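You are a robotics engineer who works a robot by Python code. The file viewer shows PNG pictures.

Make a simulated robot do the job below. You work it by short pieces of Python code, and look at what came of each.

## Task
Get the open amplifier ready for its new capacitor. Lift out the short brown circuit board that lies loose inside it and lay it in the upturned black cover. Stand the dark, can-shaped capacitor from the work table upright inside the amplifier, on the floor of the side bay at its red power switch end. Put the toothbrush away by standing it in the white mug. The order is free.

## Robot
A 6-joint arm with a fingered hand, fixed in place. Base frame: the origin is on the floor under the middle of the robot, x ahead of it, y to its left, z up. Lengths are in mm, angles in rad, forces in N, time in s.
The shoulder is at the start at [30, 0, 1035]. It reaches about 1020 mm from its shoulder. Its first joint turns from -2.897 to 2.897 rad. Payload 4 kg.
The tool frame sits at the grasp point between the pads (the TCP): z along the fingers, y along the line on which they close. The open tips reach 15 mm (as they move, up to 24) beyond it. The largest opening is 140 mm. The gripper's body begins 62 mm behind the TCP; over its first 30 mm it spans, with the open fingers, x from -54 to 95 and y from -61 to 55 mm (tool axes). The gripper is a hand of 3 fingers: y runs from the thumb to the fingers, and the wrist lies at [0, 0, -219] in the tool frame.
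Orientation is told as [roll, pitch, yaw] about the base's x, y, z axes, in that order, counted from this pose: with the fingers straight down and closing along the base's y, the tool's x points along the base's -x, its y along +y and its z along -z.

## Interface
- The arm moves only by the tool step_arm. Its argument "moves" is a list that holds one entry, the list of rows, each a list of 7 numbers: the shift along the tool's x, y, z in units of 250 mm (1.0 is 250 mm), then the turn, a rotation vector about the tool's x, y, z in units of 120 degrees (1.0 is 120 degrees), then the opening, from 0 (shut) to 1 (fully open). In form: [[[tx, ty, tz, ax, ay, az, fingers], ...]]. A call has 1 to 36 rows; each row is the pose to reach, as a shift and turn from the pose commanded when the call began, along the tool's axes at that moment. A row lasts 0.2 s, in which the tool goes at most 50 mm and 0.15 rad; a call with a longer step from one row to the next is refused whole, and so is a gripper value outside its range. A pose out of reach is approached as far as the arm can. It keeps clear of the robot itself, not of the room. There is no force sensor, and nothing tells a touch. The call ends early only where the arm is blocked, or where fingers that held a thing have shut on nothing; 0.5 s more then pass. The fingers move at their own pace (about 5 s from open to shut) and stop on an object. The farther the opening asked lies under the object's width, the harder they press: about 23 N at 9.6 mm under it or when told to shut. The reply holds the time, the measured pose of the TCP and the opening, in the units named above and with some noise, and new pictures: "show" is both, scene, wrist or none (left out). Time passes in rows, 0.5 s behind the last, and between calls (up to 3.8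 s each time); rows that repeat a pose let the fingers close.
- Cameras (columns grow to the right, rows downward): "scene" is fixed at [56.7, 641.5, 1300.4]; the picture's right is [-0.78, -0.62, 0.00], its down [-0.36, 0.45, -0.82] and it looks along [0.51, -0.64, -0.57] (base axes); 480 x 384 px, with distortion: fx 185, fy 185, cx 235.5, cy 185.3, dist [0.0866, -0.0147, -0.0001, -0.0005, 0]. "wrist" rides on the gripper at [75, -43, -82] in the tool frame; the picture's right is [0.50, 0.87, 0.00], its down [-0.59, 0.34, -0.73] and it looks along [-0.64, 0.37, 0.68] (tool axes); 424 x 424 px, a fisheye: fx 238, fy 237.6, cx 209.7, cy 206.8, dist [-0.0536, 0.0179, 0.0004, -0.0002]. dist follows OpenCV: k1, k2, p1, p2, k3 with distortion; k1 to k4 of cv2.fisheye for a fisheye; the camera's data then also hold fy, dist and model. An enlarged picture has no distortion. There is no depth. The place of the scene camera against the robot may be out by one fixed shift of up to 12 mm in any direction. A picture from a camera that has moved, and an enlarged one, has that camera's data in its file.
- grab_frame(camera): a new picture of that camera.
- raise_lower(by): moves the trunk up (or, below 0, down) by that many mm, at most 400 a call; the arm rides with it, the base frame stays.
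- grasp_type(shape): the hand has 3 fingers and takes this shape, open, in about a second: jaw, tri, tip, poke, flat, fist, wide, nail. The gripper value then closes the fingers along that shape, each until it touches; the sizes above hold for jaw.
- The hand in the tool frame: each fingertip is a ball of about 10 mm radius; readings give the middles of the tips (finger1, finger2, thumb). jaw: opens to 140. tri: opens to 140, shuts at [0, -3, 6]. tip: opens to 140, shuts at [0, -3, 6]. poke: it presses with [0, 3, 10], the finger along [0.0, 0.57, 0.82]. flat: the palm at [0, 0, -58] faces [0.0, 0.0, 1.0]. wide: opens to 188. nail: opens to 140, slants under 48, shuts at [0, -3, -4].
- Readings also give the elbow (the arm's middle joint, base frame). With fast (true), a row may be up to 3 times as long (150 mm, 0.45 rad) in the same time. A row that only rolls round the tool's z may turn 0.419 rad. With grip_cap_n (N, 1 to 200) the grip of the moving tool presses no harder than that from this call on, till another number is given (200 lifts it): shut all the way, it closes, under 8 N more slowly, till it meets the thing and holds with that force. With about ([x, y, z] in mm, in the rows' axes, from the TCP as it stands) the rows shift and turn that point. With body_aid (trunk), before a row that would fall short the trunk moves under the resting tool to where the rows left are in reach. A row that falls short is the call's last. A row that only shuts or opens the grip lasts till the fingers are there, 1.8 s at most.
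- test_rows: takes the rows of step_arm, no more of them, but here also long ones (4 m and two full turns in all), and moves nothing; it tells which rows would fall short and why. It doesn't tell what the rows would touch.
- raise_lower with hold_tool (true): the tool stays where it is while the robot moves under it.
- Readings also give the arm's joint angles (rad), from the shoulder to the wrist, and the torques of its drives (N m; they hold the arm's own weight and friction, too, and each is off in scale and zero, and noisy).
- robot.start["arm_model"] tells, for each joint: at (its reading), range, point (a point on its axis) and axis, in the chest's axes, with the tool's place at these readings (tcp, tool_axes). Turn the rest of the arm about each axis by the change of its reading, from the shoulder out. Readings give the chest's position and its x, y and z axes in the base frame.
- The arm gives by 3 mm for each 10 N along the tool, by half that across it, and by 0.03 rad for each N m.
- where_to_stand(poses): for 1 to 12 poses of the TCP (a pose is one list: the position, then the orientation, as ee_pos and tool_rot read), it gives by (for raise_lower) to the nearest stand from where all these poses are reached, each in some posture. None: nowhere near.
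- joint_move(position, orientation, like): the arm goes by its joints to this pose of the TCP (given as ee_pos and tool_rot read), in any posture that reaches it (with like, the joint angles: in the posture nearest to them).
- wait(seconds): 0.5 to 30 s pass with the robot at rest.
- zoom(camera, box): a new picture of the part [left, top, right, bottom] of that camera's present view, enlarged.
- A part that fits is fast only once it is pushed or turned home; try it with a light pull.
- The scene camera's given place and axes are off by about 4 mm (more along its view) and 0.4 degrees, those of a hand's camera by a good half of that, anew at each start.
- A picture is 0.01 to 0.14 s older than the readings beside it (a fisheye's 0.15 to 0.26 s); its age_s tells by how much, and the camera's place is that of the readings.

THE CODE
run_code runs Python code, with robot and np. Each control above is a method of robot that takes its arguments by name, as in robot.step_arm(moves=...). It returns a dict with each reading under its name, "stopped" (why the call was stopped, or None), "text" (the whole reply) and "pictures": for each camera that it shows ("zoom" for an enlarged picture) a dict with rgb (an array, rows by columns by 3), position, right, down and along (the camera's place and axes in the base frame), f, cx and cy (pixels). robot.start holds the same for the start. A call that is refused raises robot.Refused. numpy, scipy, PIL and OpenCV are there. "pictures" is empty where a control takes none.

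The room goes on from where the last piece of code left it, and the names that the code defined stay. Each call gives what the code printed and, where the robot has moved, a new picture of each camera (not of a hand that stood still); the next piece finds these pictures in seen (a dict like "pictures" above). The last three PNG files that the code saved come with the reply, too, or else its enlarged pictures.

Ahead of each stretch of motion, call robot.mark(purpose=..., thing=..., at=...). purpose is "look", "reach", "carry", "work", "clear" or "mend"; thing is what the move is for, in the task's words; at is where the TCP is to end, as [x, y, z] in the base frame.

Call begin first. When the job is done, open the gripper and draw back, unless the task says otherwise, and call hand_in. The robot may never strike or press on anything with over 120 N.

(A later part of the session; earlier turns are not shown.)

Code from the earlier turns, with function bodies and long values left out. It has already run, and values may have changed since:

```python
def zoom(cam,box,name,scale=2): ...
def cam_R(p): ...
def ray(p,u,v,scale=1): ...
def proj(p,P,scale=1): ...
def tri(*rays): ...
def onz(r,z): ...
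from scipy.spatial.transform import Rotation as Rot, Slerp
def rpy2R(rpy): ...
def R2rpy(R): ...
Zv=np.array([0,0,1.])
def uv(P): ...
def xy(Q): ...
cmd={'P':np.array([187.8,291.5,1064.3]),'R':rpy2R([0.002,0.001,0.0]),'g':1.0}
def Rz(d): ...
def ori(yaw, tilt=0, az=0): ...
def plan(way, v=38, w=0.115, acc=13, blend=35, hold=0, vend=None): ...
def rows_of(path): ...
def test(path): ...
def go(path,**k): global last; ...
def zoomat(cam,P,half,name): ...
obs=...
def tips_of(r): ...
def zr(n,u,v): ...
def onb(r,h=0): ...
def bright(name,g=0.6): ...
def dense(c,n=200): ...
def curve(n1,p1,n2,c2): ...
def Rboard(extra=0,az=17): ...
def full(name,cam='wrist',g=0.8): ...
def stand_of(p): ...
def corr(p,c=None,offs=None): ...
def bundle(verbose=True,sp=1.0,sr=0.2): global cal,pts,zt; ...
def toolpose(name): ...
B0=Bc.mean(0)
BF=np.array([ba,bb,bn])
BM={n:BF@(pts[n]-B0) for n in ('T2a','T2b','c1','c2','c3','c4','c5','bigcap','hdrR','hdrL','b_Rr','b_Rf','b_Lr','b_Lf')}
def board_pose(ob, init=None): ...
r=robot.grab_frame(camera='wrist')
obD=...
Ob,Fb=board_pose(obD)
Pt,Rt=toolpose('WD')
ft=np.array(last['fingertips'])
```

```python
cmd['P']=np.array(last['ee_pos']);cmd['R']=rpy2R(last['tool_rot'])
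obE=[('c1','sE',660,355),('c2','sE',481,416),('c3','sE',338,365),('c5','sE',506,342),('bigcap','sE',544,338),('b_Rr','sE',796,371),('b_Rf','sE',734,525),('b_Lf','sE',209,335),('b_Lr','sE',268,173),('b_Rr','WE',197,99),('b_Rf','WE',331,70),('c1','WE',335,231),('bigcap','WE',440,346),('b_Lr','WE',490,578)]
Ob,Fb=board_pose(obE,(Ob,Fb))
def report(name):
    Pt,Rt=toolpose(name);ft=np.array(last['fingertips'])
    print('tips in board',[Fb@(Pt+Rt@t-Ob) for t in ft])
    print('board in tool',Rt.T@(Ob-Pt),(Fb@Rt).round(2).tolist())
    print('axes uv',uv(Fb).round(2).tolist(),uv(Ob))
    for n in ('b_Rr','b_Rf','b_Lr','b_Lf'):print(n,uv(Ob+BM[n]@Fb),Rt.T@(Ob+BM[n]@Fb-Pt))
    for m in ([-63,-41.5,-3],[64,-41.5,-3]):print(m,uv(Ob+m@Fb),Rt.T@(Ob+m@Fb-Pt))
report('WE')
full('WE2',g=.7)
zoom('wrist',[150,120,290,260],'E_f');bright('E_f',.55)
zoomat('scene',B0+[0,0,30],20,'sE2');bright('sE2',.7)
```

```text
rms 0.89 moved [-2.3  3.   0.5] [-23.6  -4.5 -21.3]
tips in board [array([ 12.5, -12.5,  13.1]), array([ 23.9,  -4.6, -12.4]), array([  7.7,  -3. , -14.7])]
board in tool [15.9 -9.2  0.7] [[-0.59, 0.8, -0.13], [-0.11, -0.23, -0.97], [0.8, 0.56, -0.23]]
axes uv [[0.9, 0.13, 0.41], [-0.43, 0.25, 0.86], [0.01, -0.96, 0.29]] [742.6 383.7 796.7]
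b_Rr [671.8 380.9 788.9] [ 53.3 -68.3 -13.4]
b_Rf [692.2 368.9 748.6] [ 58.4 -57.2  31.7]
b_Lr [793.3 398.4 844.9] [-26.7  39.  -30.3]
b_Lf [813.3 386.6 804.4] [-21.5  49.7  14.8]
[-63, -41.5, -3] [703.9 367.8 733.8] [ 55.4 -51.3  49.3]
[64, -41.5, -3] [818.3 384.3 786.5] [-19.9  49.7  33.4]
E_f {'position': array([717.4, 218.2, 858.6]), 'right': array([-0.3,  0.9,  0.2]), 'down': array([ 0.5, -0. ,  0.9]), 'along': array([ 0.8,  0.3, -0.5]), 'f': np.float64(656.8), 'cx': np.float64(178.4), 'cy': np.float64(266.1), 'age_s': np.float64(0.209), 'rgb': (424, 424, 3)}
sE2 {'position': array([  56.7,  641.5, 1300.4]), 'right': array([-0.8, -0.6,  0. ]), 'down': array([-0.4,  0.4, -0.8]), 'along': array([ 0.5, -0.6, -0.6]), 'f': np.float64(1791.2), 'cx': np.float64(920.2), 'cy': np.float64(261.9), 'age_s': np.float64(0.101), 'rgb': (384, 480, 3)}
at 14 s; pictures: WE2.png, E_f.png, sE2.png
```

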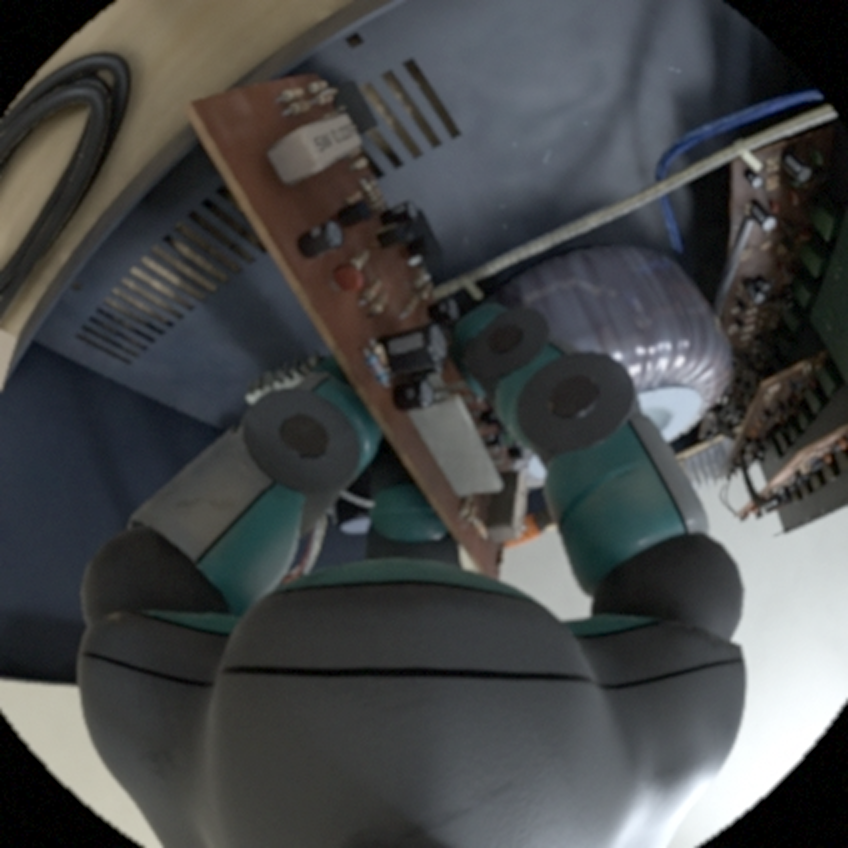

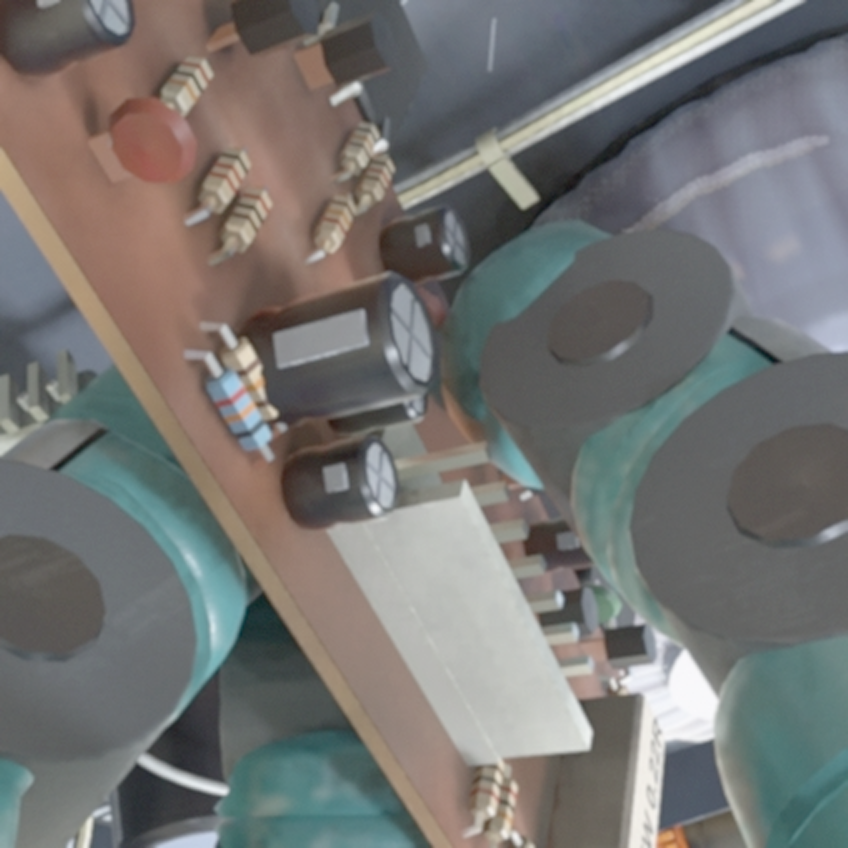

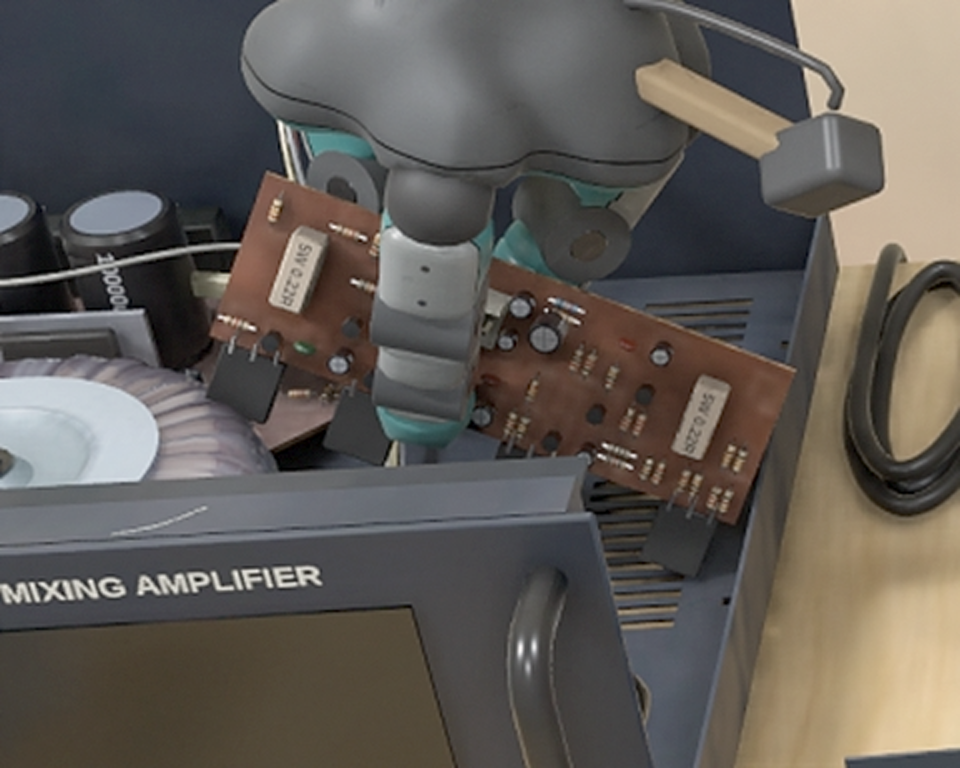

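```python
print('screws',[uv(onz(zr('A_sink',*a),722)) for a in [(85,170),(178,462)]],uv(onz(zr('w_cov',318,550),722)),uv(onz(zr('s_cov',530,284),722)))
print('cover',[uv(onz(zr('s_cov',*a),721)) for a in [(130,248),(661,214),(843,699),(84,768)]])
print('sink',[uv(onz(zr('s_cov',*a),825)) for a in [(151,305),(524,321),(529,279),(168,263)]])
print('long board',[uv(onz(zr('s_cov',*a),725)) for a in [(405,590),(715,562),(715,600)]],uv(onz(zr('w_cov',637,572),723)))
go(plan([(cmd['P']+[0,0,45],cmd['R'],0.0),(cmd['P']+[-15,-12,105],cmd['R'],0.0)],v=18,acc=(4,6),blend=25))
full('WF',g=.7)
zoomat('scene',cmd['P'],22,'sF');bright('sF',.7)
zoom('wrist',[150,120,290,260],'F_f');bright('F_f',.55)
```

```text
screws [array([442.2, 419.3, 722. ]), array([453. , 489.9, 722. ])] [402.3 501.3 722. ] [403.8 500.9 722. ]
cover [array([636.4, 568.4, 721. ]), array([315.5, 575. , 721. ]), array([303.4, 150. , 721. ]), array([625. , 144.8, 721. ])]
sink [array([597. , 335.7, 825. ]), array([425.9, 303.5, 825. ]), array([420. , 339.8, 825. ]), array([591.3, 373. , 825. ])]
long board [array([488. , 237.3, 725. ]), array([343. , 241.4, 725. ]), array([347.8, 215. , 725. ])] [494.2 251.8 723. ]
time: 16.6
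ee_pos: [797.3, 246.1, 907.2]
tool_rot: [0.293, -0.113, -0.282]
grip_width: 3.3
shape: jaw
fingertips: [[14.2, 7.9, 3.8], [-6.5, 4.0, 3.7], [0.1, -10.7, 5.2]]
joint angles: [-0.258, 1.107, 0.0, 1.819, 0.201, 1.328, -1.073]
joint torques: [-0.56, -31.85, 0.37, -12.48, 0.31, -0.21, -0.07]
elbow: [346.3, 83.1, 1201.7]
joints allow a turn about the tool's z of: [4.014, -1.92]
trunk travel left (down, up): [-35.0, 555.0]
chest position: [0.6, 0.2, 1034.5]
chest axes: [[1.0, 0.0, -0.0004], [0.0, 1.0, -0.0001], [0.0004, 0.0001, 1.0]]
stopped None err [-0.2  0.8  0.6] deg [-0.03, -0.11, -0.0]
sF {'position': array([  56.7,  641.5, 1300.4]), 'right': array([-0.8, -0.6,  0. ]), 'down': array([-0.4,  0.4, -0.8]), 'along': array([ 0.5, -0.6, -0.6]), 'f': np.float64(1631.3), 'cx': np.float64(871.1), 'cy': np.float64(420.9), 'age_s': np.float64(0.12), 'rgb': (384, 480, 3)}
F_f {'position': array([702. , 205.6, 964.3]), 'right': array([-0.3,  0.9,  0.2]), 'down': array([ 0.5, -0. ,  0.9]), 'along': array([ 0.8,  0.3, -0.5]), 'f': np.float64(656.8), 'cx': np.float64(178.4), 'cy': np.float64(266.1), 'age_s': np.float64(0.195), 'rgb': (424, 424, 3)}
at 17 s; pictures: scene, wrist, WF.png, sF.png, F_f.png
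```

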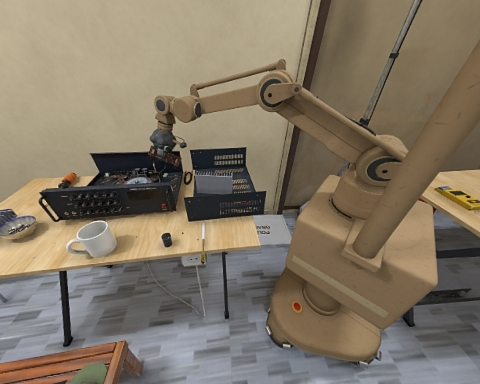

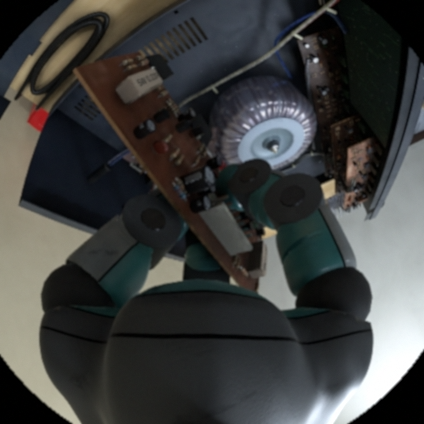

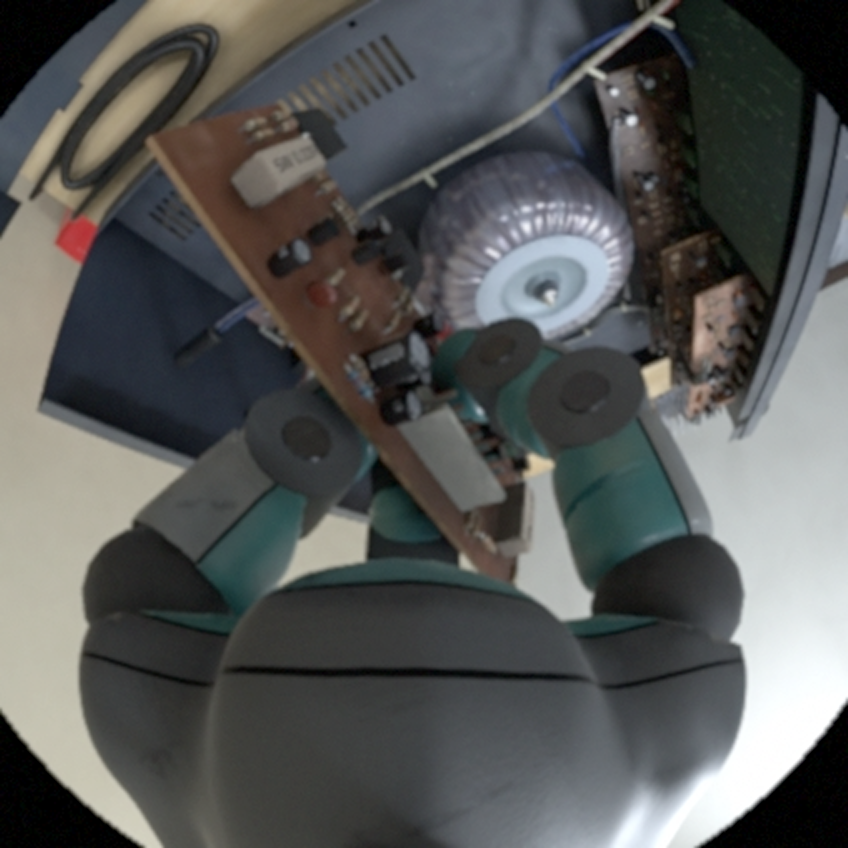

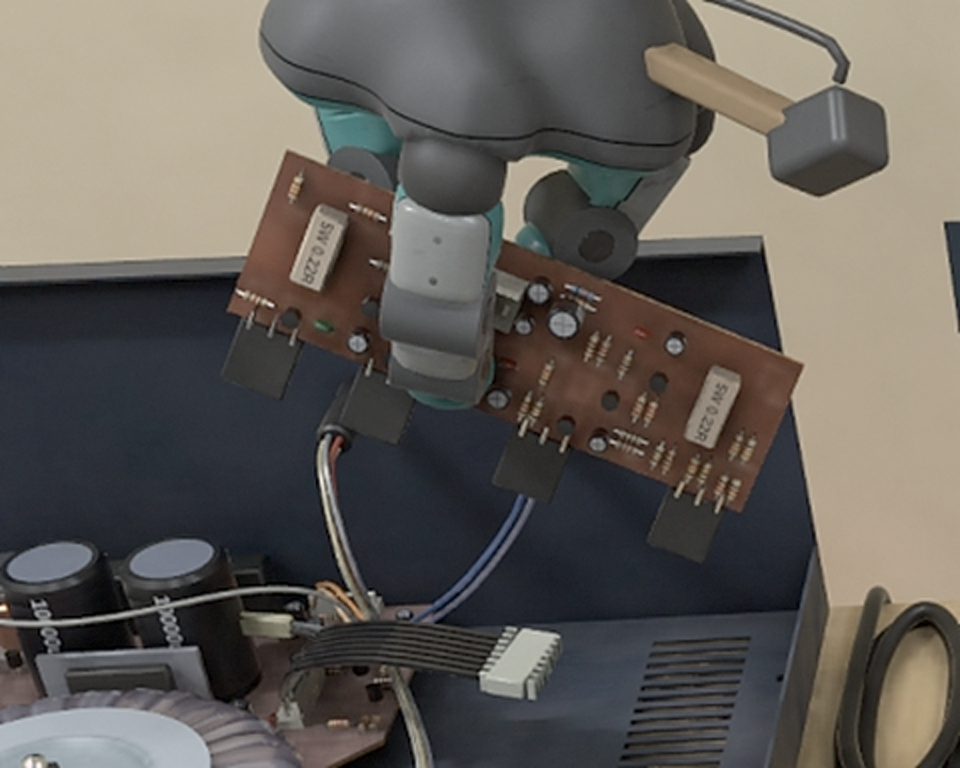

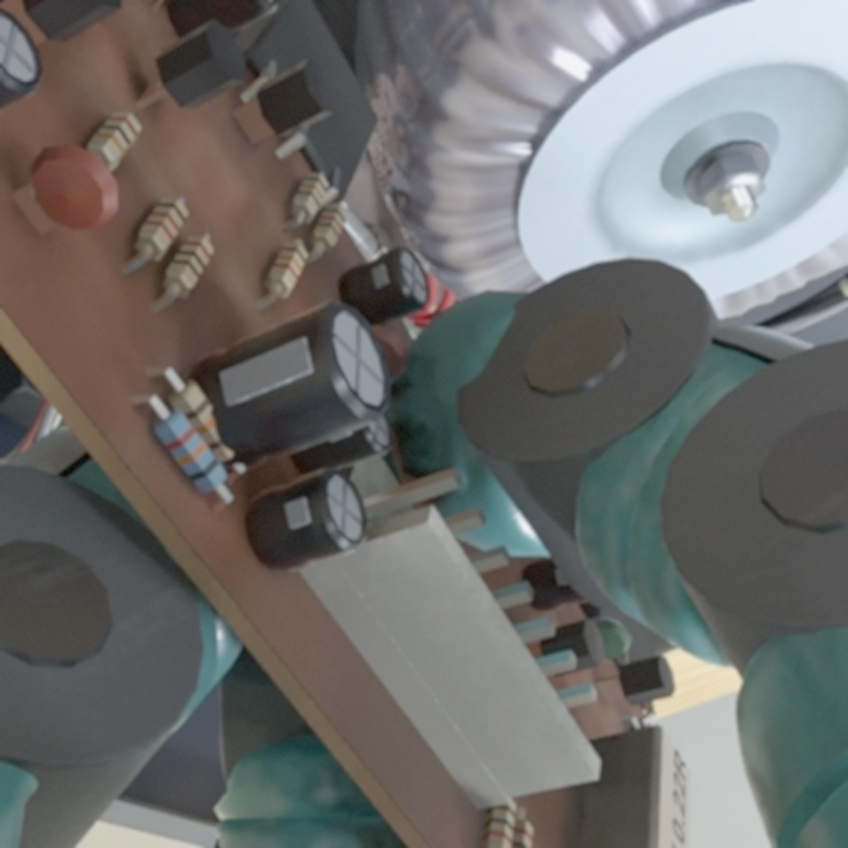

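```python
obF=[('c1','sF',675,344),('c2','sF',497,398),('c3','sF',358,343),('c4','sF',598,443),('c5','sF',523,326),('bigcap','sF',563,323),('b_Rr','sF',803,366),('b_Rf','sF',739,514),('b_Lf','sF',226,310),('b_Lr','sF',287,151),('b_Rr','WF',153,137),('b_Rf','WF',282,103),('c1','WF',301,250),('bigcap','F_f',359,356),('c2','F_f',413,276),('hdrR','F_f',428,509),('hdrL','F_f',594,783)]
Ob,Fb=board_pose(obF,(Ob+[-15,-12,105],Fb));report('WF')
Pt,Rt=toolpose('WF');Obt=Rt.T@(Ob-Pt);Fbt=Fb@Rt
def hand_spheres(g):
    r=10+70*g;rk=min(66,28+(r-10)*1.05);S=[]
    for a in (30,150,270):
        d=np.array([np.cos(np.radians(a)),np.sin(np.radians(a)),0])
        S+=[('tip',r*d+[0,0,5.5],10.5),('dist',(r+(rk-r)*.45)*d+[0,0,-3],13),('knuckle',rk*d+[0,0,-18],15),('prox',(rk+42)/2*d+[0,0,-36],14),('base',42*d+[0,0,-54],15)]
    for a in range(0,360,30):
        d=np.array([np.cos(np.radians(a)),np.sin(np.radians(a)),0]);S+=[('palm',42*d+[0,0,-76],19)]
    S+=[('cam',np.array([79,-45.5,-87]),16),('cam',np.array([88,-50.5,-96]),18)]
    S+=[('wrist',np.array([0,0,z]),r_) for z,r_ in((-120,40),(-160,48),(-219,62))]
    return S
def box(c,h,ang=0): return (np.array(c,float),np.array(h,float),Rz(ang))
BOX={'table':box([900,285,700],[560,285,20.5]),'sink':box([508.5,338,772],[87.5,20,53],10.8),'covrear':box([476,572,785],[161,1.5,65],-1.2),'covfront':box([464,146.5,785],[161,1.5,65],-1.2),
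'ampfront':box([905,218,798],[226,14.5,70]),'amprear':box([905,535,798],[220,8,70]),'ampside':box([685,370,744],[1.5,165,15.5]),'ampfloor':box([905,370,726],[220,165,6]),'handle':box([695,185,798],[6,22,60])}
def clear(path,extra=[],skip=(),top=6):
    res={}
    for i,(P,R,g) in enumerate(path):
        for nm,c,r in hand_spheres(g)+extra:
            q=uv(P+R@c)
            for bn_,(bc,bh,bR) in BOX.items():
                if bn_ in skip: continue
                e=np.abs(bR.T@(q-bc))-bh;d=np.linalg.norm(np.maximum(e,0))+min(e.max(),0)-r
                if d<res.get((nm,bn_),(1e9,))[0]:res[(nm,bn_)]=(round(float(d),1),i)
    print(sorted(res.items(),key=lambda x:x[1])[:top])
def place_pose(phi,psi,edge):
    # psi: direction (deg from U toward V) that the transistor edge points to; edge: middle of that edge (uv)
    f=xy([np.cos(np.radians(psi)),np.sin(np.radians(psi)),0]);c,s_=np.cos(np.radians(phi)),np.sin(np.radians(phi))
    b=-f*c+Zv*s_;n=f*s_+Zv*c;a=-np.cross(b,n);F=np.array([a,b,n])
    R=F.T@Fbt;O=xy(edge)-np.array([0,-41.5,-3])@F
    return O-R@Obt,R,f
bsph=[('board',Obt+np.array([a,b,0])@Fbt,3) for a in(-67,-33,0,33,67) for b in(-41,23)]
PL,RL,fL=place_pose(52,12,[578,476,721.5])
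print(uv(PL),np.linalg.det(RL),R2rpy(RL).round(2).tolist(),uv(RL[:,2]).round(2).tolist(),uv(PL+np.array(last['fingertips'])@RL.T))
clear([(PL,RL,0),(PL-35*fL,RL,.45)],top=8)
```

```text
rms 0.49 moved [ 1.9 -3.4  2.3] [-1.8 -8.3  4.6]
tips in board [array([14.4, -9.3,  9.5]), array([ 21. ,  -7.8, -10.5]), array([  5. ,  -5.8, -11.6])]
board in tool [ 12.6 -11.   -1. ] [[-0.48, 0.85, -0.21], [-0.02, -0.24, -0.97], [0.88, 0.46, -0.14]]
axes uv [[0.87, 0.0, 0.5], [-0.49, 0.18, 0.85], [-0.09, -0.98, 0.16]] [722.5 385.3 904. ]
b_Rr [652.5 389.5 890.5] [ 44.2 -74.4  -9.8]
b_Rf [675.4 380.8 850.7] [ 45.2 -62.8  35.4]
b_Lr [769.8 389.7 957.3] [-20.1  41.  -37.5]
b_Lf [792.3 381.2 917.3] [-19.   52.1   7.8]
[-63, -41.5, -3] [688.3 380.4 836.9] [ 40.9 -56.1  52.5]
[64, -41.5, -3] [798.6 380.8 899.8] [-19.7  52.4  26.5]
[549.5 485.5 749.6] 1.0000000000000013 [0.1, 0.55, -1.97] [0.52, -0.1, -0.85] [[565.2 488.  754.5]
 [547.6 491.  743.4]
 [548.8 474.9 744.3]]
[(('tip', 'table'), (-3.1, 1)), (('dist', 'table'), (-2.0, 1)), (('knuckle', 'table'), (4.3, 1)), (('palm', 'covrear'), (16.9, 0)), (('prox', 'table'), (24.5, 1)), (('wrist', 'covrear'), (29.8, 0)), (('knuckle', 'covrear'), (29.8, 1)), (('base', 'covrear'), (32.7, 0))]
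at 17 s; pictures: none, as the robot has not moved
```

```python
def mix(Ra,Rb,t): return Slerp([0,1],Rot.from_matrix([Ra,Rb]))(t).as_matrix()
p=plan([(xy([655,440,915]),mix(cmd['R'],RL,.5),0),(xy([560,480,850]),mix(cmd['R'],RL,.95),0),(PL+[0,0,22],RL,0)],v=30,w=0.12,acc=(8,6),blend=[110,50])
test(p);clear(p,bsph,top=8)
```

```text
20 rows: every row is in reach
fingertips at the last pose, as now bent (base frame): [[746.0, 56.0, 777.0], [735.0, 40.0, 765.0], [725.0, 52.0, 767.0]]
[(('palm', 'covrear'), (16.9, 19)), (('board', 'sink'), (21.5, 13)), (('board', 'table'), (22.2, 19)), (('board', 'covrear'), (23.6, 19)), (('tip', 'table'), (31.8, 19)), (('base', 'covrear'), (32.7, 19)), (('board', 'amprear'), (32.9, 10)), (('dist', 'table'), (33.2, 19))]
at 17 s; pictures: scene, wrist
```

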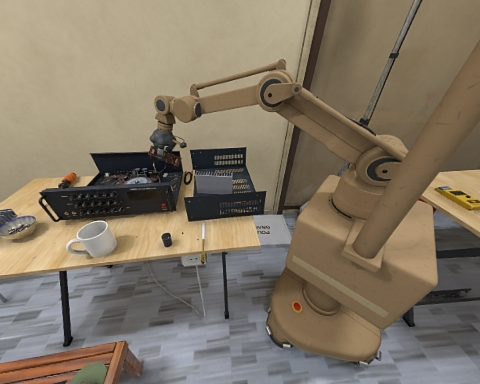

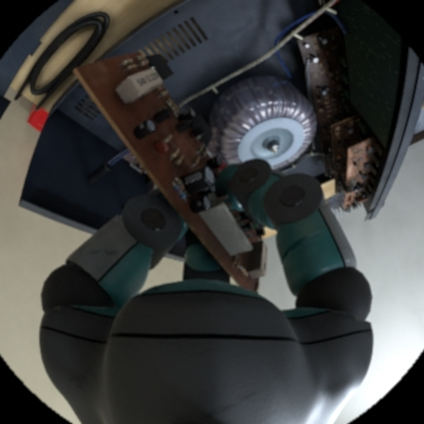

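```python
robot.mark(purpose='carry',thing='short brown circuit board',at=PL.tolist())
go(p)
full('WG',g=.7)
zoomat('scene',cmd['P']+[0,0,40],30,'sG');bright('sG',.7)
zoom('wrist',[150,120,290,260],'G_f');bright('G_f',.55)
```

```text
time: 21.0
ee_pos: [732.9, 46.0, 771.1]
tool_rot: [0.108, 0.554, -1.971]
grip_width: 2.5
shape: jaw
fingertips: [[9.4, 6.4, 3.8], [-6.5, 4.0, 3.7], [0.1, -10.7, 5.2]]
joint angles: [0.08, 1.068, 0.0, 2.429, 0.501, 1.302, 0.279]
joint torques: [-0.83, -28.45, 0.16, -9.48, 0.53, -0.28, -0.02]
elbow: [346.3, -28.1, 1212.9]
joints allow a turn about the tool's z of: [2.618, -3.142]
trunk travel left (down, up): [-35.0, 555.0]
chest position: [0.4, 0.1, 1034.5]
chest axes: [[1.0, 0.0, -0.0002], [0.0, 1.0, 0.0], [0.0002, 0.0, 1.0]]
stopped None err [ 1.   0.8 -0.5] deg [0.07, -0.2, -0.08]
sG {'position': array([  56.7,  641.5, 1300.4]), 'right': array([-0.8, -0.6,  0. ]), 'down': array([-0.4,  0.4, -0.8]), 'along': array([ 0.5, -0.6, -0.6]), 'f': np.float64(1189.4), 'cx': np.float64(423.9), 'cy': np.float64(321.4), 'age_s': np.float64(0.127), 'rgb': (384, 480, 3)}
G_f {'position': array([694.6,  85.6, 875.4]), 'right': array([0.9, 0. , 0.3]), 'down': array([-0.1, -0.9,  0.3]), 'along': array([ 0.3, -0.4, -0.9]), 'f': np.float64(656.8), 'cx': np.float64(178.4), 'cy': np.float64(266.1), 'age_s': np.float64(0.202), 'rgb': (424, 424, 3)}
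at 21 s; pictures: scene, wrist, WG.png, sG.png, G_f.png
```

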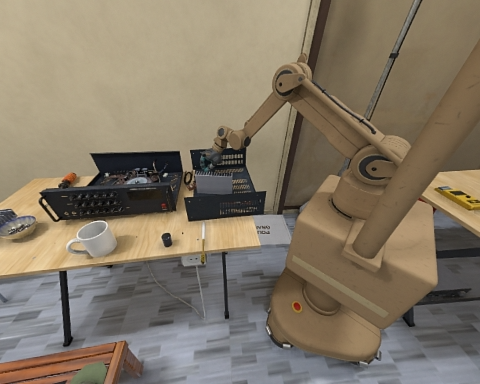

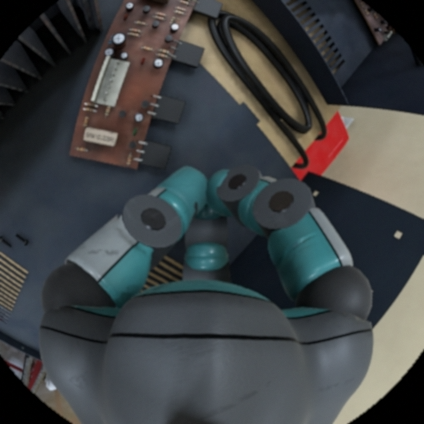

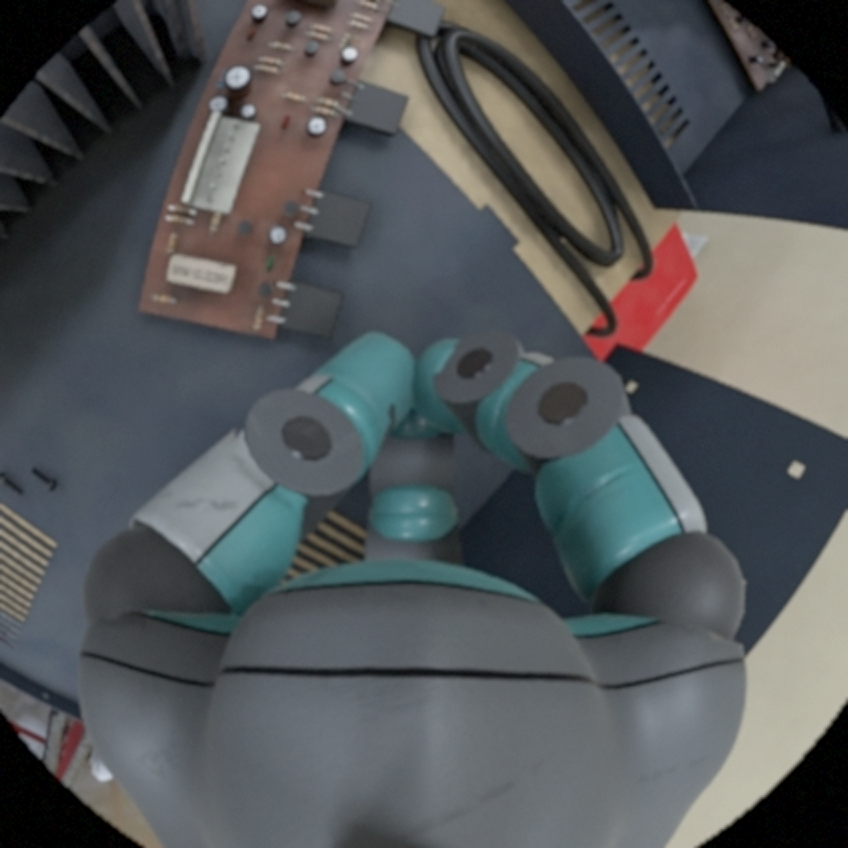

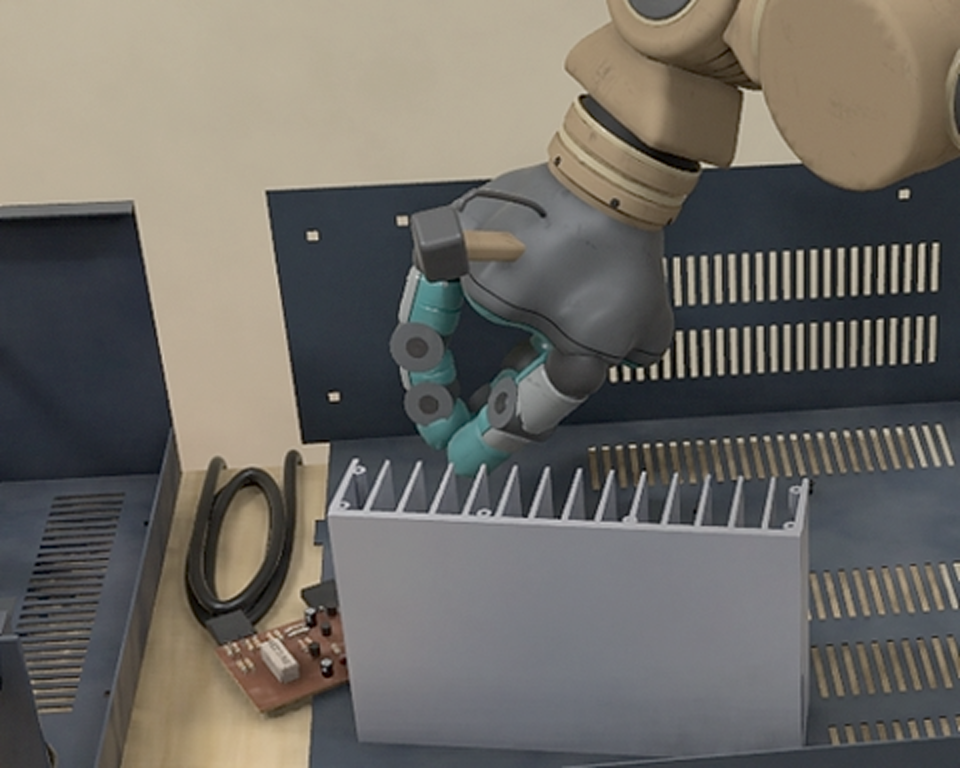

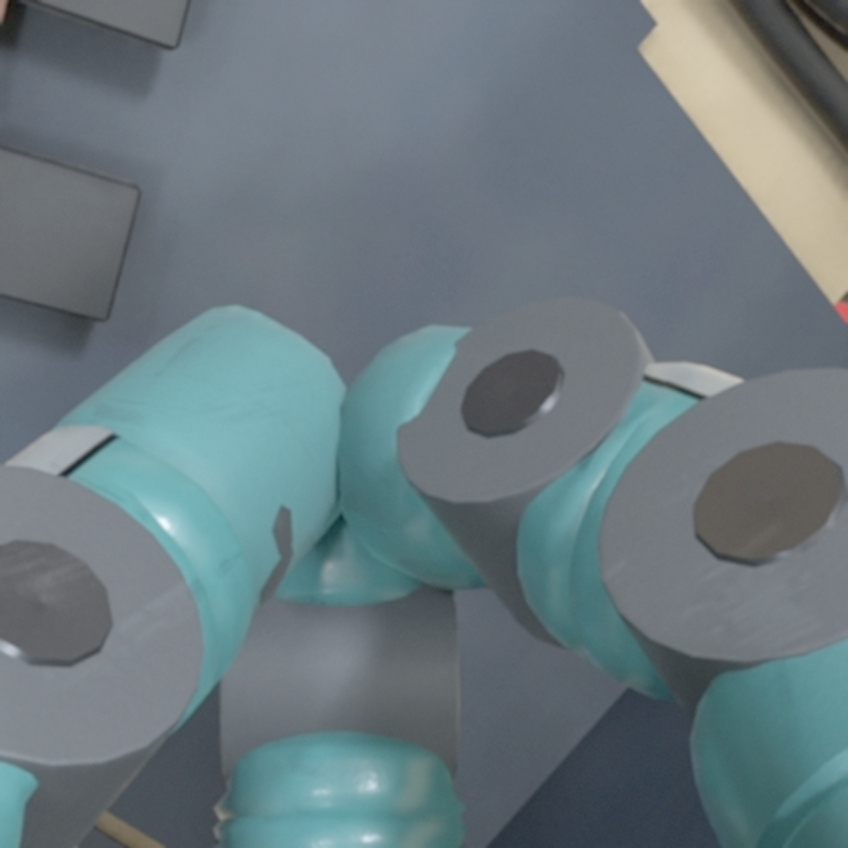

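```python
zoom('wrist',[55,0,235,180],'G_b');bright('G_b',.65)
zoomat('scene',xy([630,385,730]),15,'sG2');bright('sG2',.7)
zoom('scene',[180,145,275,221],'s_cov2')
obG=[('c1','WG',260,13),('c2','WG',316,126),('c3','WG',278,235),('c4','WG',350,55),('c5','WG',248,112),('bigcap','WG',238,77),('b_Lf','WG',275,338),('b_Lr','WG',138,311),('b_Rr','sG',262,713),('b_Rf','sG',215,650),('c1','sG',327,665),('c4','sG',310,613)]
F0=np.array([xy([-.7,.7,0]),xy([-.7,-.7,0]),Zv]);F0/=np.linalg.norm(F0,axis=1)[:,None]
Ob,Fb=board_pose(obG,(xy([610,400,725]),F0));report('WG')
```

```text
G_b {'position': array([694.6,  85.6, 875.4]), 'right': array([0.9, 0. , 0.3]), 'down': array([-0.1, -0.9,  0.3]), 'along': array([ 0.3, -0.4, -0.9]), 'f': np.float64(184.4), 'cx': np.float64(395.3), 'cy': np.float64(395.3), 'age_s': np.float64(0.202), 'rgb': (424, 424, 3)}
sG2 {'position': array([  56.7,  641.5, 1300.4]), 'right': array([-0.8, -0.6,  0. ]), 'down': array([-0.4,  0.4, -0.8]), 'along': array([ 0.5, -0.6, -0.6]), 'f': np.float64(2369.0), 'cx': np.float64(792.6), 'cy': np.float64(144.6), 'age_s': np.float64(0.127), 'rgb': (384, 480, 3)}
s_cov2 {'position': array([  56.7,  641.5, 1300.4]), 'right': array([-0.8, -0.6,  0. ]), 'down': array([-0.4,  0.4, -0.8]), 'along': array([ 0.5, -0.6, -0.6]), 'f': np.float64(937.9), 'cx': np.float64(279.7), 'cy': np.float64(203.3), 'age_s': np.float64(0.127), 'rgb': (384, 480, 3)}
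rms 0.95 moved [-13.4 -20.3  -0.9] [ -0.7  -4.  -18.2]
tips in board [array([ 60.8, -67.7,  44.9]), array([ 74.1, -63.6,  36.7]), array([ 65.7, -49.9,  38.5])]
board in tool [ 30.7 -69.9  67.2] [[-0.85, 0.14, -0.51], [-0.1, -0.99, -0.09], [0.52, 0.02, -0.85]]
axes uv [[-0.89, 0.45, 0.0], [-0.45, -0.89, -0.07], [-0.03, -0.06, 1.0]] [586.2 404.9 724.1]
b_Rr [635.8 353.7 722.3] [  85.4 -102.3   99.6]
b_Rf [656.7 395.3 725.7] [ 90.3 -56.  103.6]
b_Lr [515.4 414.6 722.5] [-29.  -83.9  30.6]
b_Lf [536.7 456.  725.7] [-24.  -37.7  35. ]
[-63, -41.5, -3] [661.2 413.6 723.9] [ 86.9 -37.5 105.7]
[64, -41.5, -3] [547.8 470.9 724. ] [-20.8 -20.2  40.8]
at 21 s; pictures: G_b.png, sG2.png, s_cov2.png
```

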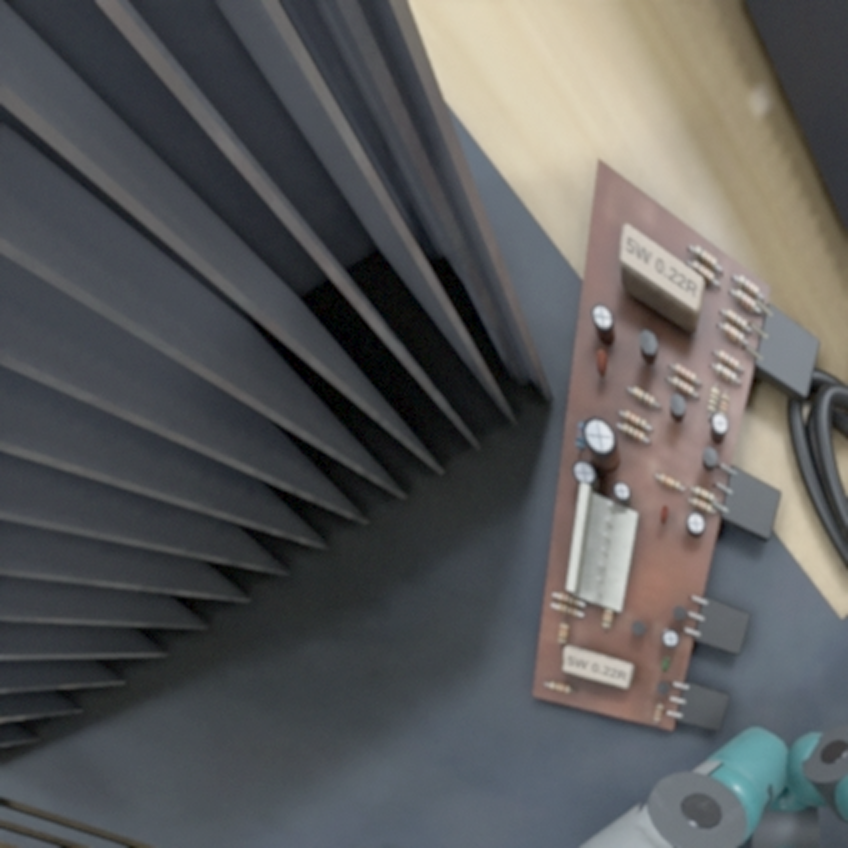

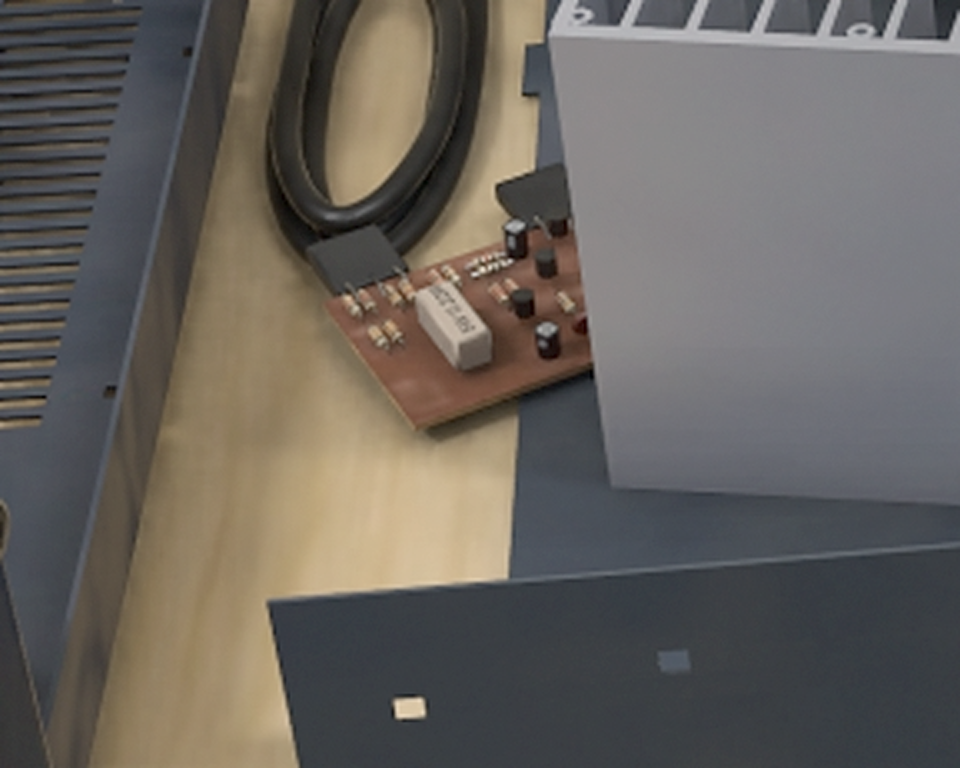

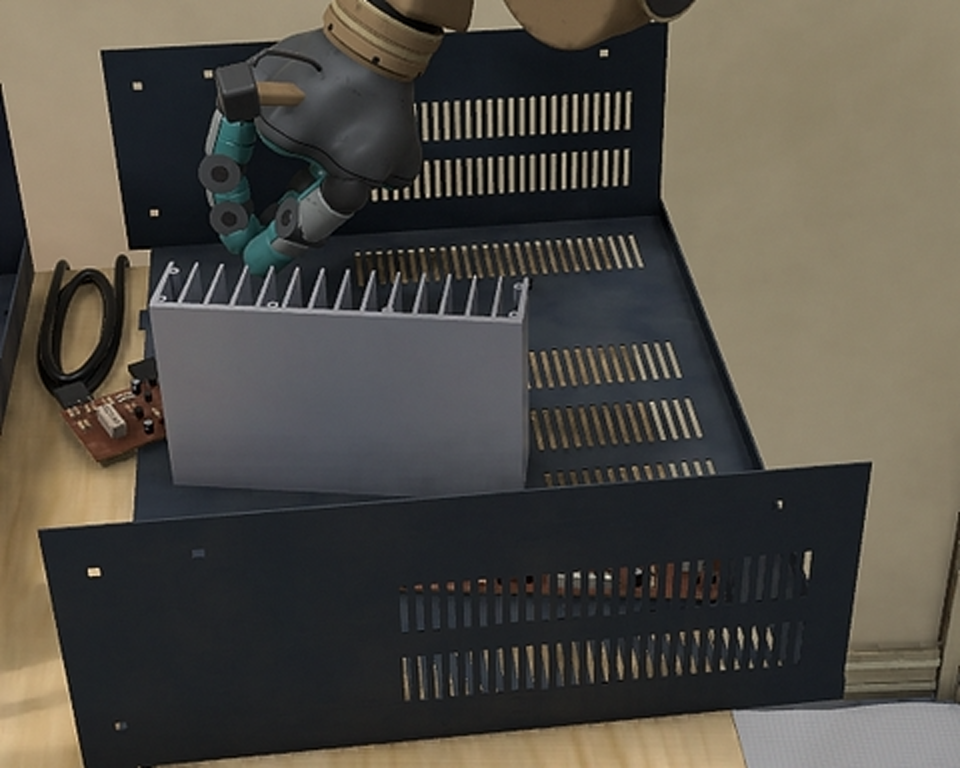

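```python
obs['g_Rr']=[('G_b',599,158),('sG2',416,426)]
obs['g_Rf']=[('G_b',768,286),('sG2',324,300)]
obs['g_c1']=[('G_b',603,317),('sG2',546,331)]
obs['g_c4']=[('G_b',720,424),('sG2',515,227)]
obs['g_T2']=[('G_b',782,494),('sG2',496,184)]
obs['tab1']=[('WG',487,205),('sG2',524,97),('A_sink',704,776)]
obs['tab2']=[('WG',519,241),('sG2',526,45),('A_sink',691,797)]
obs['rh1']=[('WG',796,469),('sG',312,236),('s_cov',137,86)]
obs['rh2']=[('WG',631,387),('sG',334,397),('s_cov',154,213)]
obs['t_rc']=[('WG',617,343),('sG',303,443),('s_cov',130,248)]
bundle(['g_Rr','g_Rf','g_c1','g_c4','g_T2','tab1','tab2','rh1','rh2','t_rc','pin1','pin2','fl1','fl2'])
obG=[('c1','G_b',603,317),('c2','G_b',696,523),('c3','G_b',670,638),('c4','G_b',720,424),('c5','G_b',622,492),('bigcap','G_b',599,436),('b_Lf','G_b',671,729),('b_Lr','G_b',533,696),('b_Rr','G_b',599,158),('b_Rf','G_b',768,286),('b_Rr','sG2',416,426),('b_Rf','sG2',324,300),('c1','sG2',546,331),('c4','sG2',515,227)]
Ob,Fb=board_pose(obG,(Ob,Fb));report('WG')
def onb2(r,h=0):
    o,d=r;t=((Ob+h*Fb[2]-o)@Fb[2])/(d@Fb[2]);return Fb@(o+t*d-Ob)
print('res height',BF@(tri(zr('A_rib',582,484),zr('s_rib',398,324))[0]-B0),BF@(tri(zr('A_rib',752,463),zr('s_rib',334,387))[0]-B0))
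print([onb2(zr('G_b',*a),9) for a in [(563,647),(634,664),(630,690),(562,675)]])
print('sink corner',uv(onz(zr('G_b',552,402),721)),'screws',[uv(onz(zr('WG',*a),722)) for a in [(45,479),(10,483)]],'edge',[uv(onz(zr('G_b',*a),720.5)) for a in [(447,102),(840,615)]])
```

```text
cost 26.2 cal [-0.92, 8.59, -1.6, -0.48, 0.37, -0.2, 1.34, -0.58, 0.6, 0.17, 0.07, 0.1, -0.01, -0.07] zt 720.2 1.2
   [ 578.5  234.4 1007.2] [-0.33, -0.52, -1.22, 0.2, 0.04, 0.04] [-1.3 -0.5  0.1]
   [714.6 206.7 866. ] [-0.11, 0.2, -0.53, 0.01, -0.03, -0.04] [-0.3 -0.3  0.4]
   [ 113.1  248.6 1144.6] [0.03, 0.06, 0.61, -0.04, -0.08, 0.08] [ 0.4  0.3 -0.4]
   [718.2 217.9 837.7] [-0.0, -0.0, 0.0, -0.0, -0.0, -0.0] [-0. -0. -0.]
   [717.4 218.2 858.5] [0.0, 0.0, -0.0, 0.0, -0.0, -0.0] [-0. -0.  0.]
   [702.  205.6 964.3] [0.0, 0.0, -0.0, 0.0, -0.0, 0.0] [-0. -0.  0.]
   [694.6  85.6 875.4] [1.13, -0.52, 0.17, 0.05, 0.18, -0.07] [1.2 0.4 0.1]
g_Rr [636.5 353.2 724.3] [0.4 0.4]
g_Rf [657.  393.6 727.4] [0.1 0.1]
g_c1 [611.  373.8 730.4] [0.1 0.1]
g_c4 [618.9 407.4 733.4] [0. 0.]
g_T2 [625.  431.9 728. ] [0. 0.]
tab1 [623.5 480.4 718.9] [0.2 0.2 0.2]
tab2 [624.  499.1 720.4] [0.4 0.1 0.5]
rh1 [617.6 570.5 825.5] [0.6 0.3 0.3]
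rh2 [617.9 571.2 742.2] [0.1 0.1 0.2]
t_rc [634.4 568.7 720.2] [0.3 0.3 0.4]
pin1 [683.1  45.  772.4] [0.3 0.3]
pin2 [684.9  35.4 772.1] [0.4 0.4]
fl1 [752.8 312.3 732.2] [0.1 0.  0.1]
fl2 [749.6 337.5 732.3] [0.1 0.1 0.1]
rms 0.33 moved [0.7 0.6 0.9] [0.6 0.6 0.9]
tips in board [array([ 61.3, -66.9,  45.5]), array([ 74.5, -62.8,  37.3]), array([ 66. , -49.2,  38.8])]
board in tool [ 30.9 -70.6  66.3] [[-0.85, 0.15, -0.5], [-0.11, -0.99, -0.11], [0.51, 0.04, -0.86]]
axes uv [[-0.89, 0.47, -0.01], [-0.46, -0.88, -0.06], [-0.03, -0.05, 1.0]] [587.1 405.  724.9]
b_Rr [635.9 353.  724. ] [  85.7 -103.7   97.8]
b_Rf [657.5 394.3 726.7] [ 90.7 -57.5 102.8]
b_Lr [516.5 415.7 723.3] [-29.  -83.6  29.7]
b_Lf [538.4 456.8 725.8] [-23.8 -37.5  35. ]
[-63, -41.5, -3] [662.2 412.5 724.7] [ 87.5 -39.1 105.2]
[64, -41.5, -3] [549.8 471.6 723.9] [-20.6 -20.2  41.2]
res height [48.5 12.7  9.7] [55.  -6.7  9.2]
[array([49.1, 14.2,  9. ]), array([47.9, -6.6,  9. ]), array([56.6, -6.8,  9. ]), array([57.8, 13.5,  9. ])]
sink corner [588.1 373.4 721. ] screws [array([440.6, 418.7, 722. ]), array([427.7, 406.1, 722. ])] edge [array([615.7, 329.6, 720.5]), array([619.8, 477.7, 720.5])]
at 21 s; pictures: none, as the robot has not moved
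```

```python
BOX['sink']=box([508,339,772],[88,20.5,53],10.8)
RES=Ob+np.array([52.5,3.3,9.3])@Fb;print(uv(RES))
ft=np.array(last['fingertips']);mid=(ft[0]+ft[1])/2
def drag_pose(yaw,tilt,az):
    R=ori(yaw,tilt,az);return RES+[0,0,9.6]-R@mid,R
yb=np.degrees(np.arctan2(-Fb[1][1],-Fb[1][0]));print('az of -b',yb)
for dy in (0,-9,-20):
  for tilt in (18,24,30):
    Pd,Rd=drag_pose(yb-90+dy,tilt,yb+180+dy+9)
    print(dy,tilt,uv(Pd),np.linalg.norm(Pd-219*Rd[:,2]-[30,0,1035]).round(),(Pd+ft@Rd.T)[:,2],np.degrees(Rot.from_matrix(Rd@cmd['R'].T).magnitude()).round(),end=' ');clear([(Pd,Rd,0)],skip=('table',),top=3)
```

```text
[538.8 426.  733.7]
az of -b -17.308090169122437
0 18 [535.9 423.2 748.5] 723.0 [742.5 744.1 746.9] 43.0 [(('cam', 'sink'), (3.0, 0)), (('palm', 'sink'), (13.9, 0)), (('base', 'sink'), (21.8, 0))]
0 24 [536.3 423.7 748.9] 745.0 [742.3 744.4 748.5] 47.0 [(('cam', 'sink'), (8.0, 0)), (('palm', 'sink'), (20.2, 0)), (('base', 'sink'), (26.8, 0))]
0 30 [536.6 424.2 749.3] 766.0 [742.1 744.6 750. ] 52.0 [(('cam', 'sink'), (14.0, 0)), (('palm', 'sink'), (26.3, 0)), (('knuckle', 'sink'), (29.5, 0))]
-9 18 [536.4 422.8 748.5] 720.0 [742.5 744.1 746.9] 41.0 [(('cam', 'sink'), (9.6, 0)), (('palm', 'sink'), (15.7, 0)), (('base', 'sink'), (19.6, 0))]
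-9 24 [536.7 423.3 748.9] 741.0 [742.3 744.4 748.5] 45.0 [(('cam', 'sink'), (16.1, 0)), (('palm', 'sink'), (22.9, 0)), (('knuckle', 'sink'), (25.2, 0))]
-9 30 [537.  423.9 749.3] 762.0 [742.1 744.6 750. ] 50.0 [(('cam', 'sink'), (23.7, 0)), (('knuckle', 'sink'), (28.0, 0)), (('palm', 'sink'), (30.0, 0))]
-20 18 [537.1 422.4 748.5] 714.0 [742.5 744.1 746.9] 42.0 [(('base', 'sink'), (17.8, 0)), (('palm', 'sink'), (18.6, 0)), (('prox', 'sink'), (20.2, 0))]
-20 24 [537.2 423.  748.9] 733.0 [742.3 744.4 748.5] 46.0 [(('knuckle', 'sink'), (23.6, 0)), (('base', 'sink'), (24.3, 0)), (('prox', 'sink'), (24.9, 0))]
-20 30 [537.4 423.5 749.3] 753.0 [742.1 744.6 750. ] 50.0 [(('knuckle', 'sink'), (26.8, 0)), (('prox', 'sink'), (29.9, 0)), (('dist', 'sink'), (30.3, 0))]
at 21 s; pictures: none, as the robot has not moved
```

```python
Pd,Rd=drag_pose(yb-99,23,yb+180);Pd=Pd-2.5*Fb[0]
p=plan([(Pd+[0,0,16]-4*Fb[1],Rd,0),(Pd,Rd,0)],v=14,w=0.13,acc=(7,2.5),blend=12)
test(p);clear(p)
robot.mark(purpose='mend',thing='short brown circuit board',at=(Pd+xy([-56,42,0])).tolist())
go(p)
full('WH',g=.7)
zoom('wrist',[140,100,280,240],'H_f');bright('H_f',.6)
```

```text
11 rows: every row is in reach
fingertips at the last pose, as now bent (base frame): [[688.0, 90.0, 743.0], [679.0, 75.0, 744.0], [670.0, 88.0, 748.0]]
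[(('tip', 'table'), (10.4, 10)), (('dist', 'table'), (13.7, 10)), (('cam', 'sink'), (16.2, 10)), (('palm', 'covrear'), (19.9, 0)), (('palm', 'sink'), (20.2, 10)), (('base', 'sink'), (22.9, 10))]
time: 22.8
ee_pos: [688.8, 79.1, 765.3]
tool_rot: [-0.352, -0.007, -2.025]
grip_width: 0.9
shape: jaw
fingertips: [[10.0, 5.7, 6.0], [-9.8, 5.4, 6.0], [-0.1, -8.2, 3.4]]
joint angles: [-0.065, 1.244, 0.0, 2.138, 0.173, 1.876, 0.546]
joint torques: [-0.87, -30.73, 0.28, -10.13, 0.14, 0.44, -0.11]
elbow: [374.6, 20.9, 1153.9]
joints allow a turn about the tool's z of: [2.443, -3.491]
trunk travel left (down, up): [-35.0, 555.0]
chest position: [0.6, 0.4, 1034.5]
chest axes: [[1.0, 0.0, -0.0004], [0.0, 1.0, -0.0003], [0.0004, 0.0003, 1.0]]
stopped in row 7: the held thing left the tool; the commanded pose is now the measured one
stopped stopped in row 7: the held thing left the tool; the commanded pose is now the measured one err [ 9.3 -3.5 16.4] deg [1.67, -3.67, -0.33]
H_f {'position': array([711. , 150.7, 856.3]), 'right': array([ 0.9,  0.1, -0.3]), 'down': array([ 0.3, -0.8,  0.6]), 'along': array([-0.2, -0.6, -0.8]), 'f': np.float64(638.9), 'cx': np.float64(210.7), 'cy': np.float64(327.3), 'age_s': np.float64(0.204), 'rgb': (424, 424, 3)}
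at 23 s; pictures: scene, wrist, WH.png, H_f.png
```

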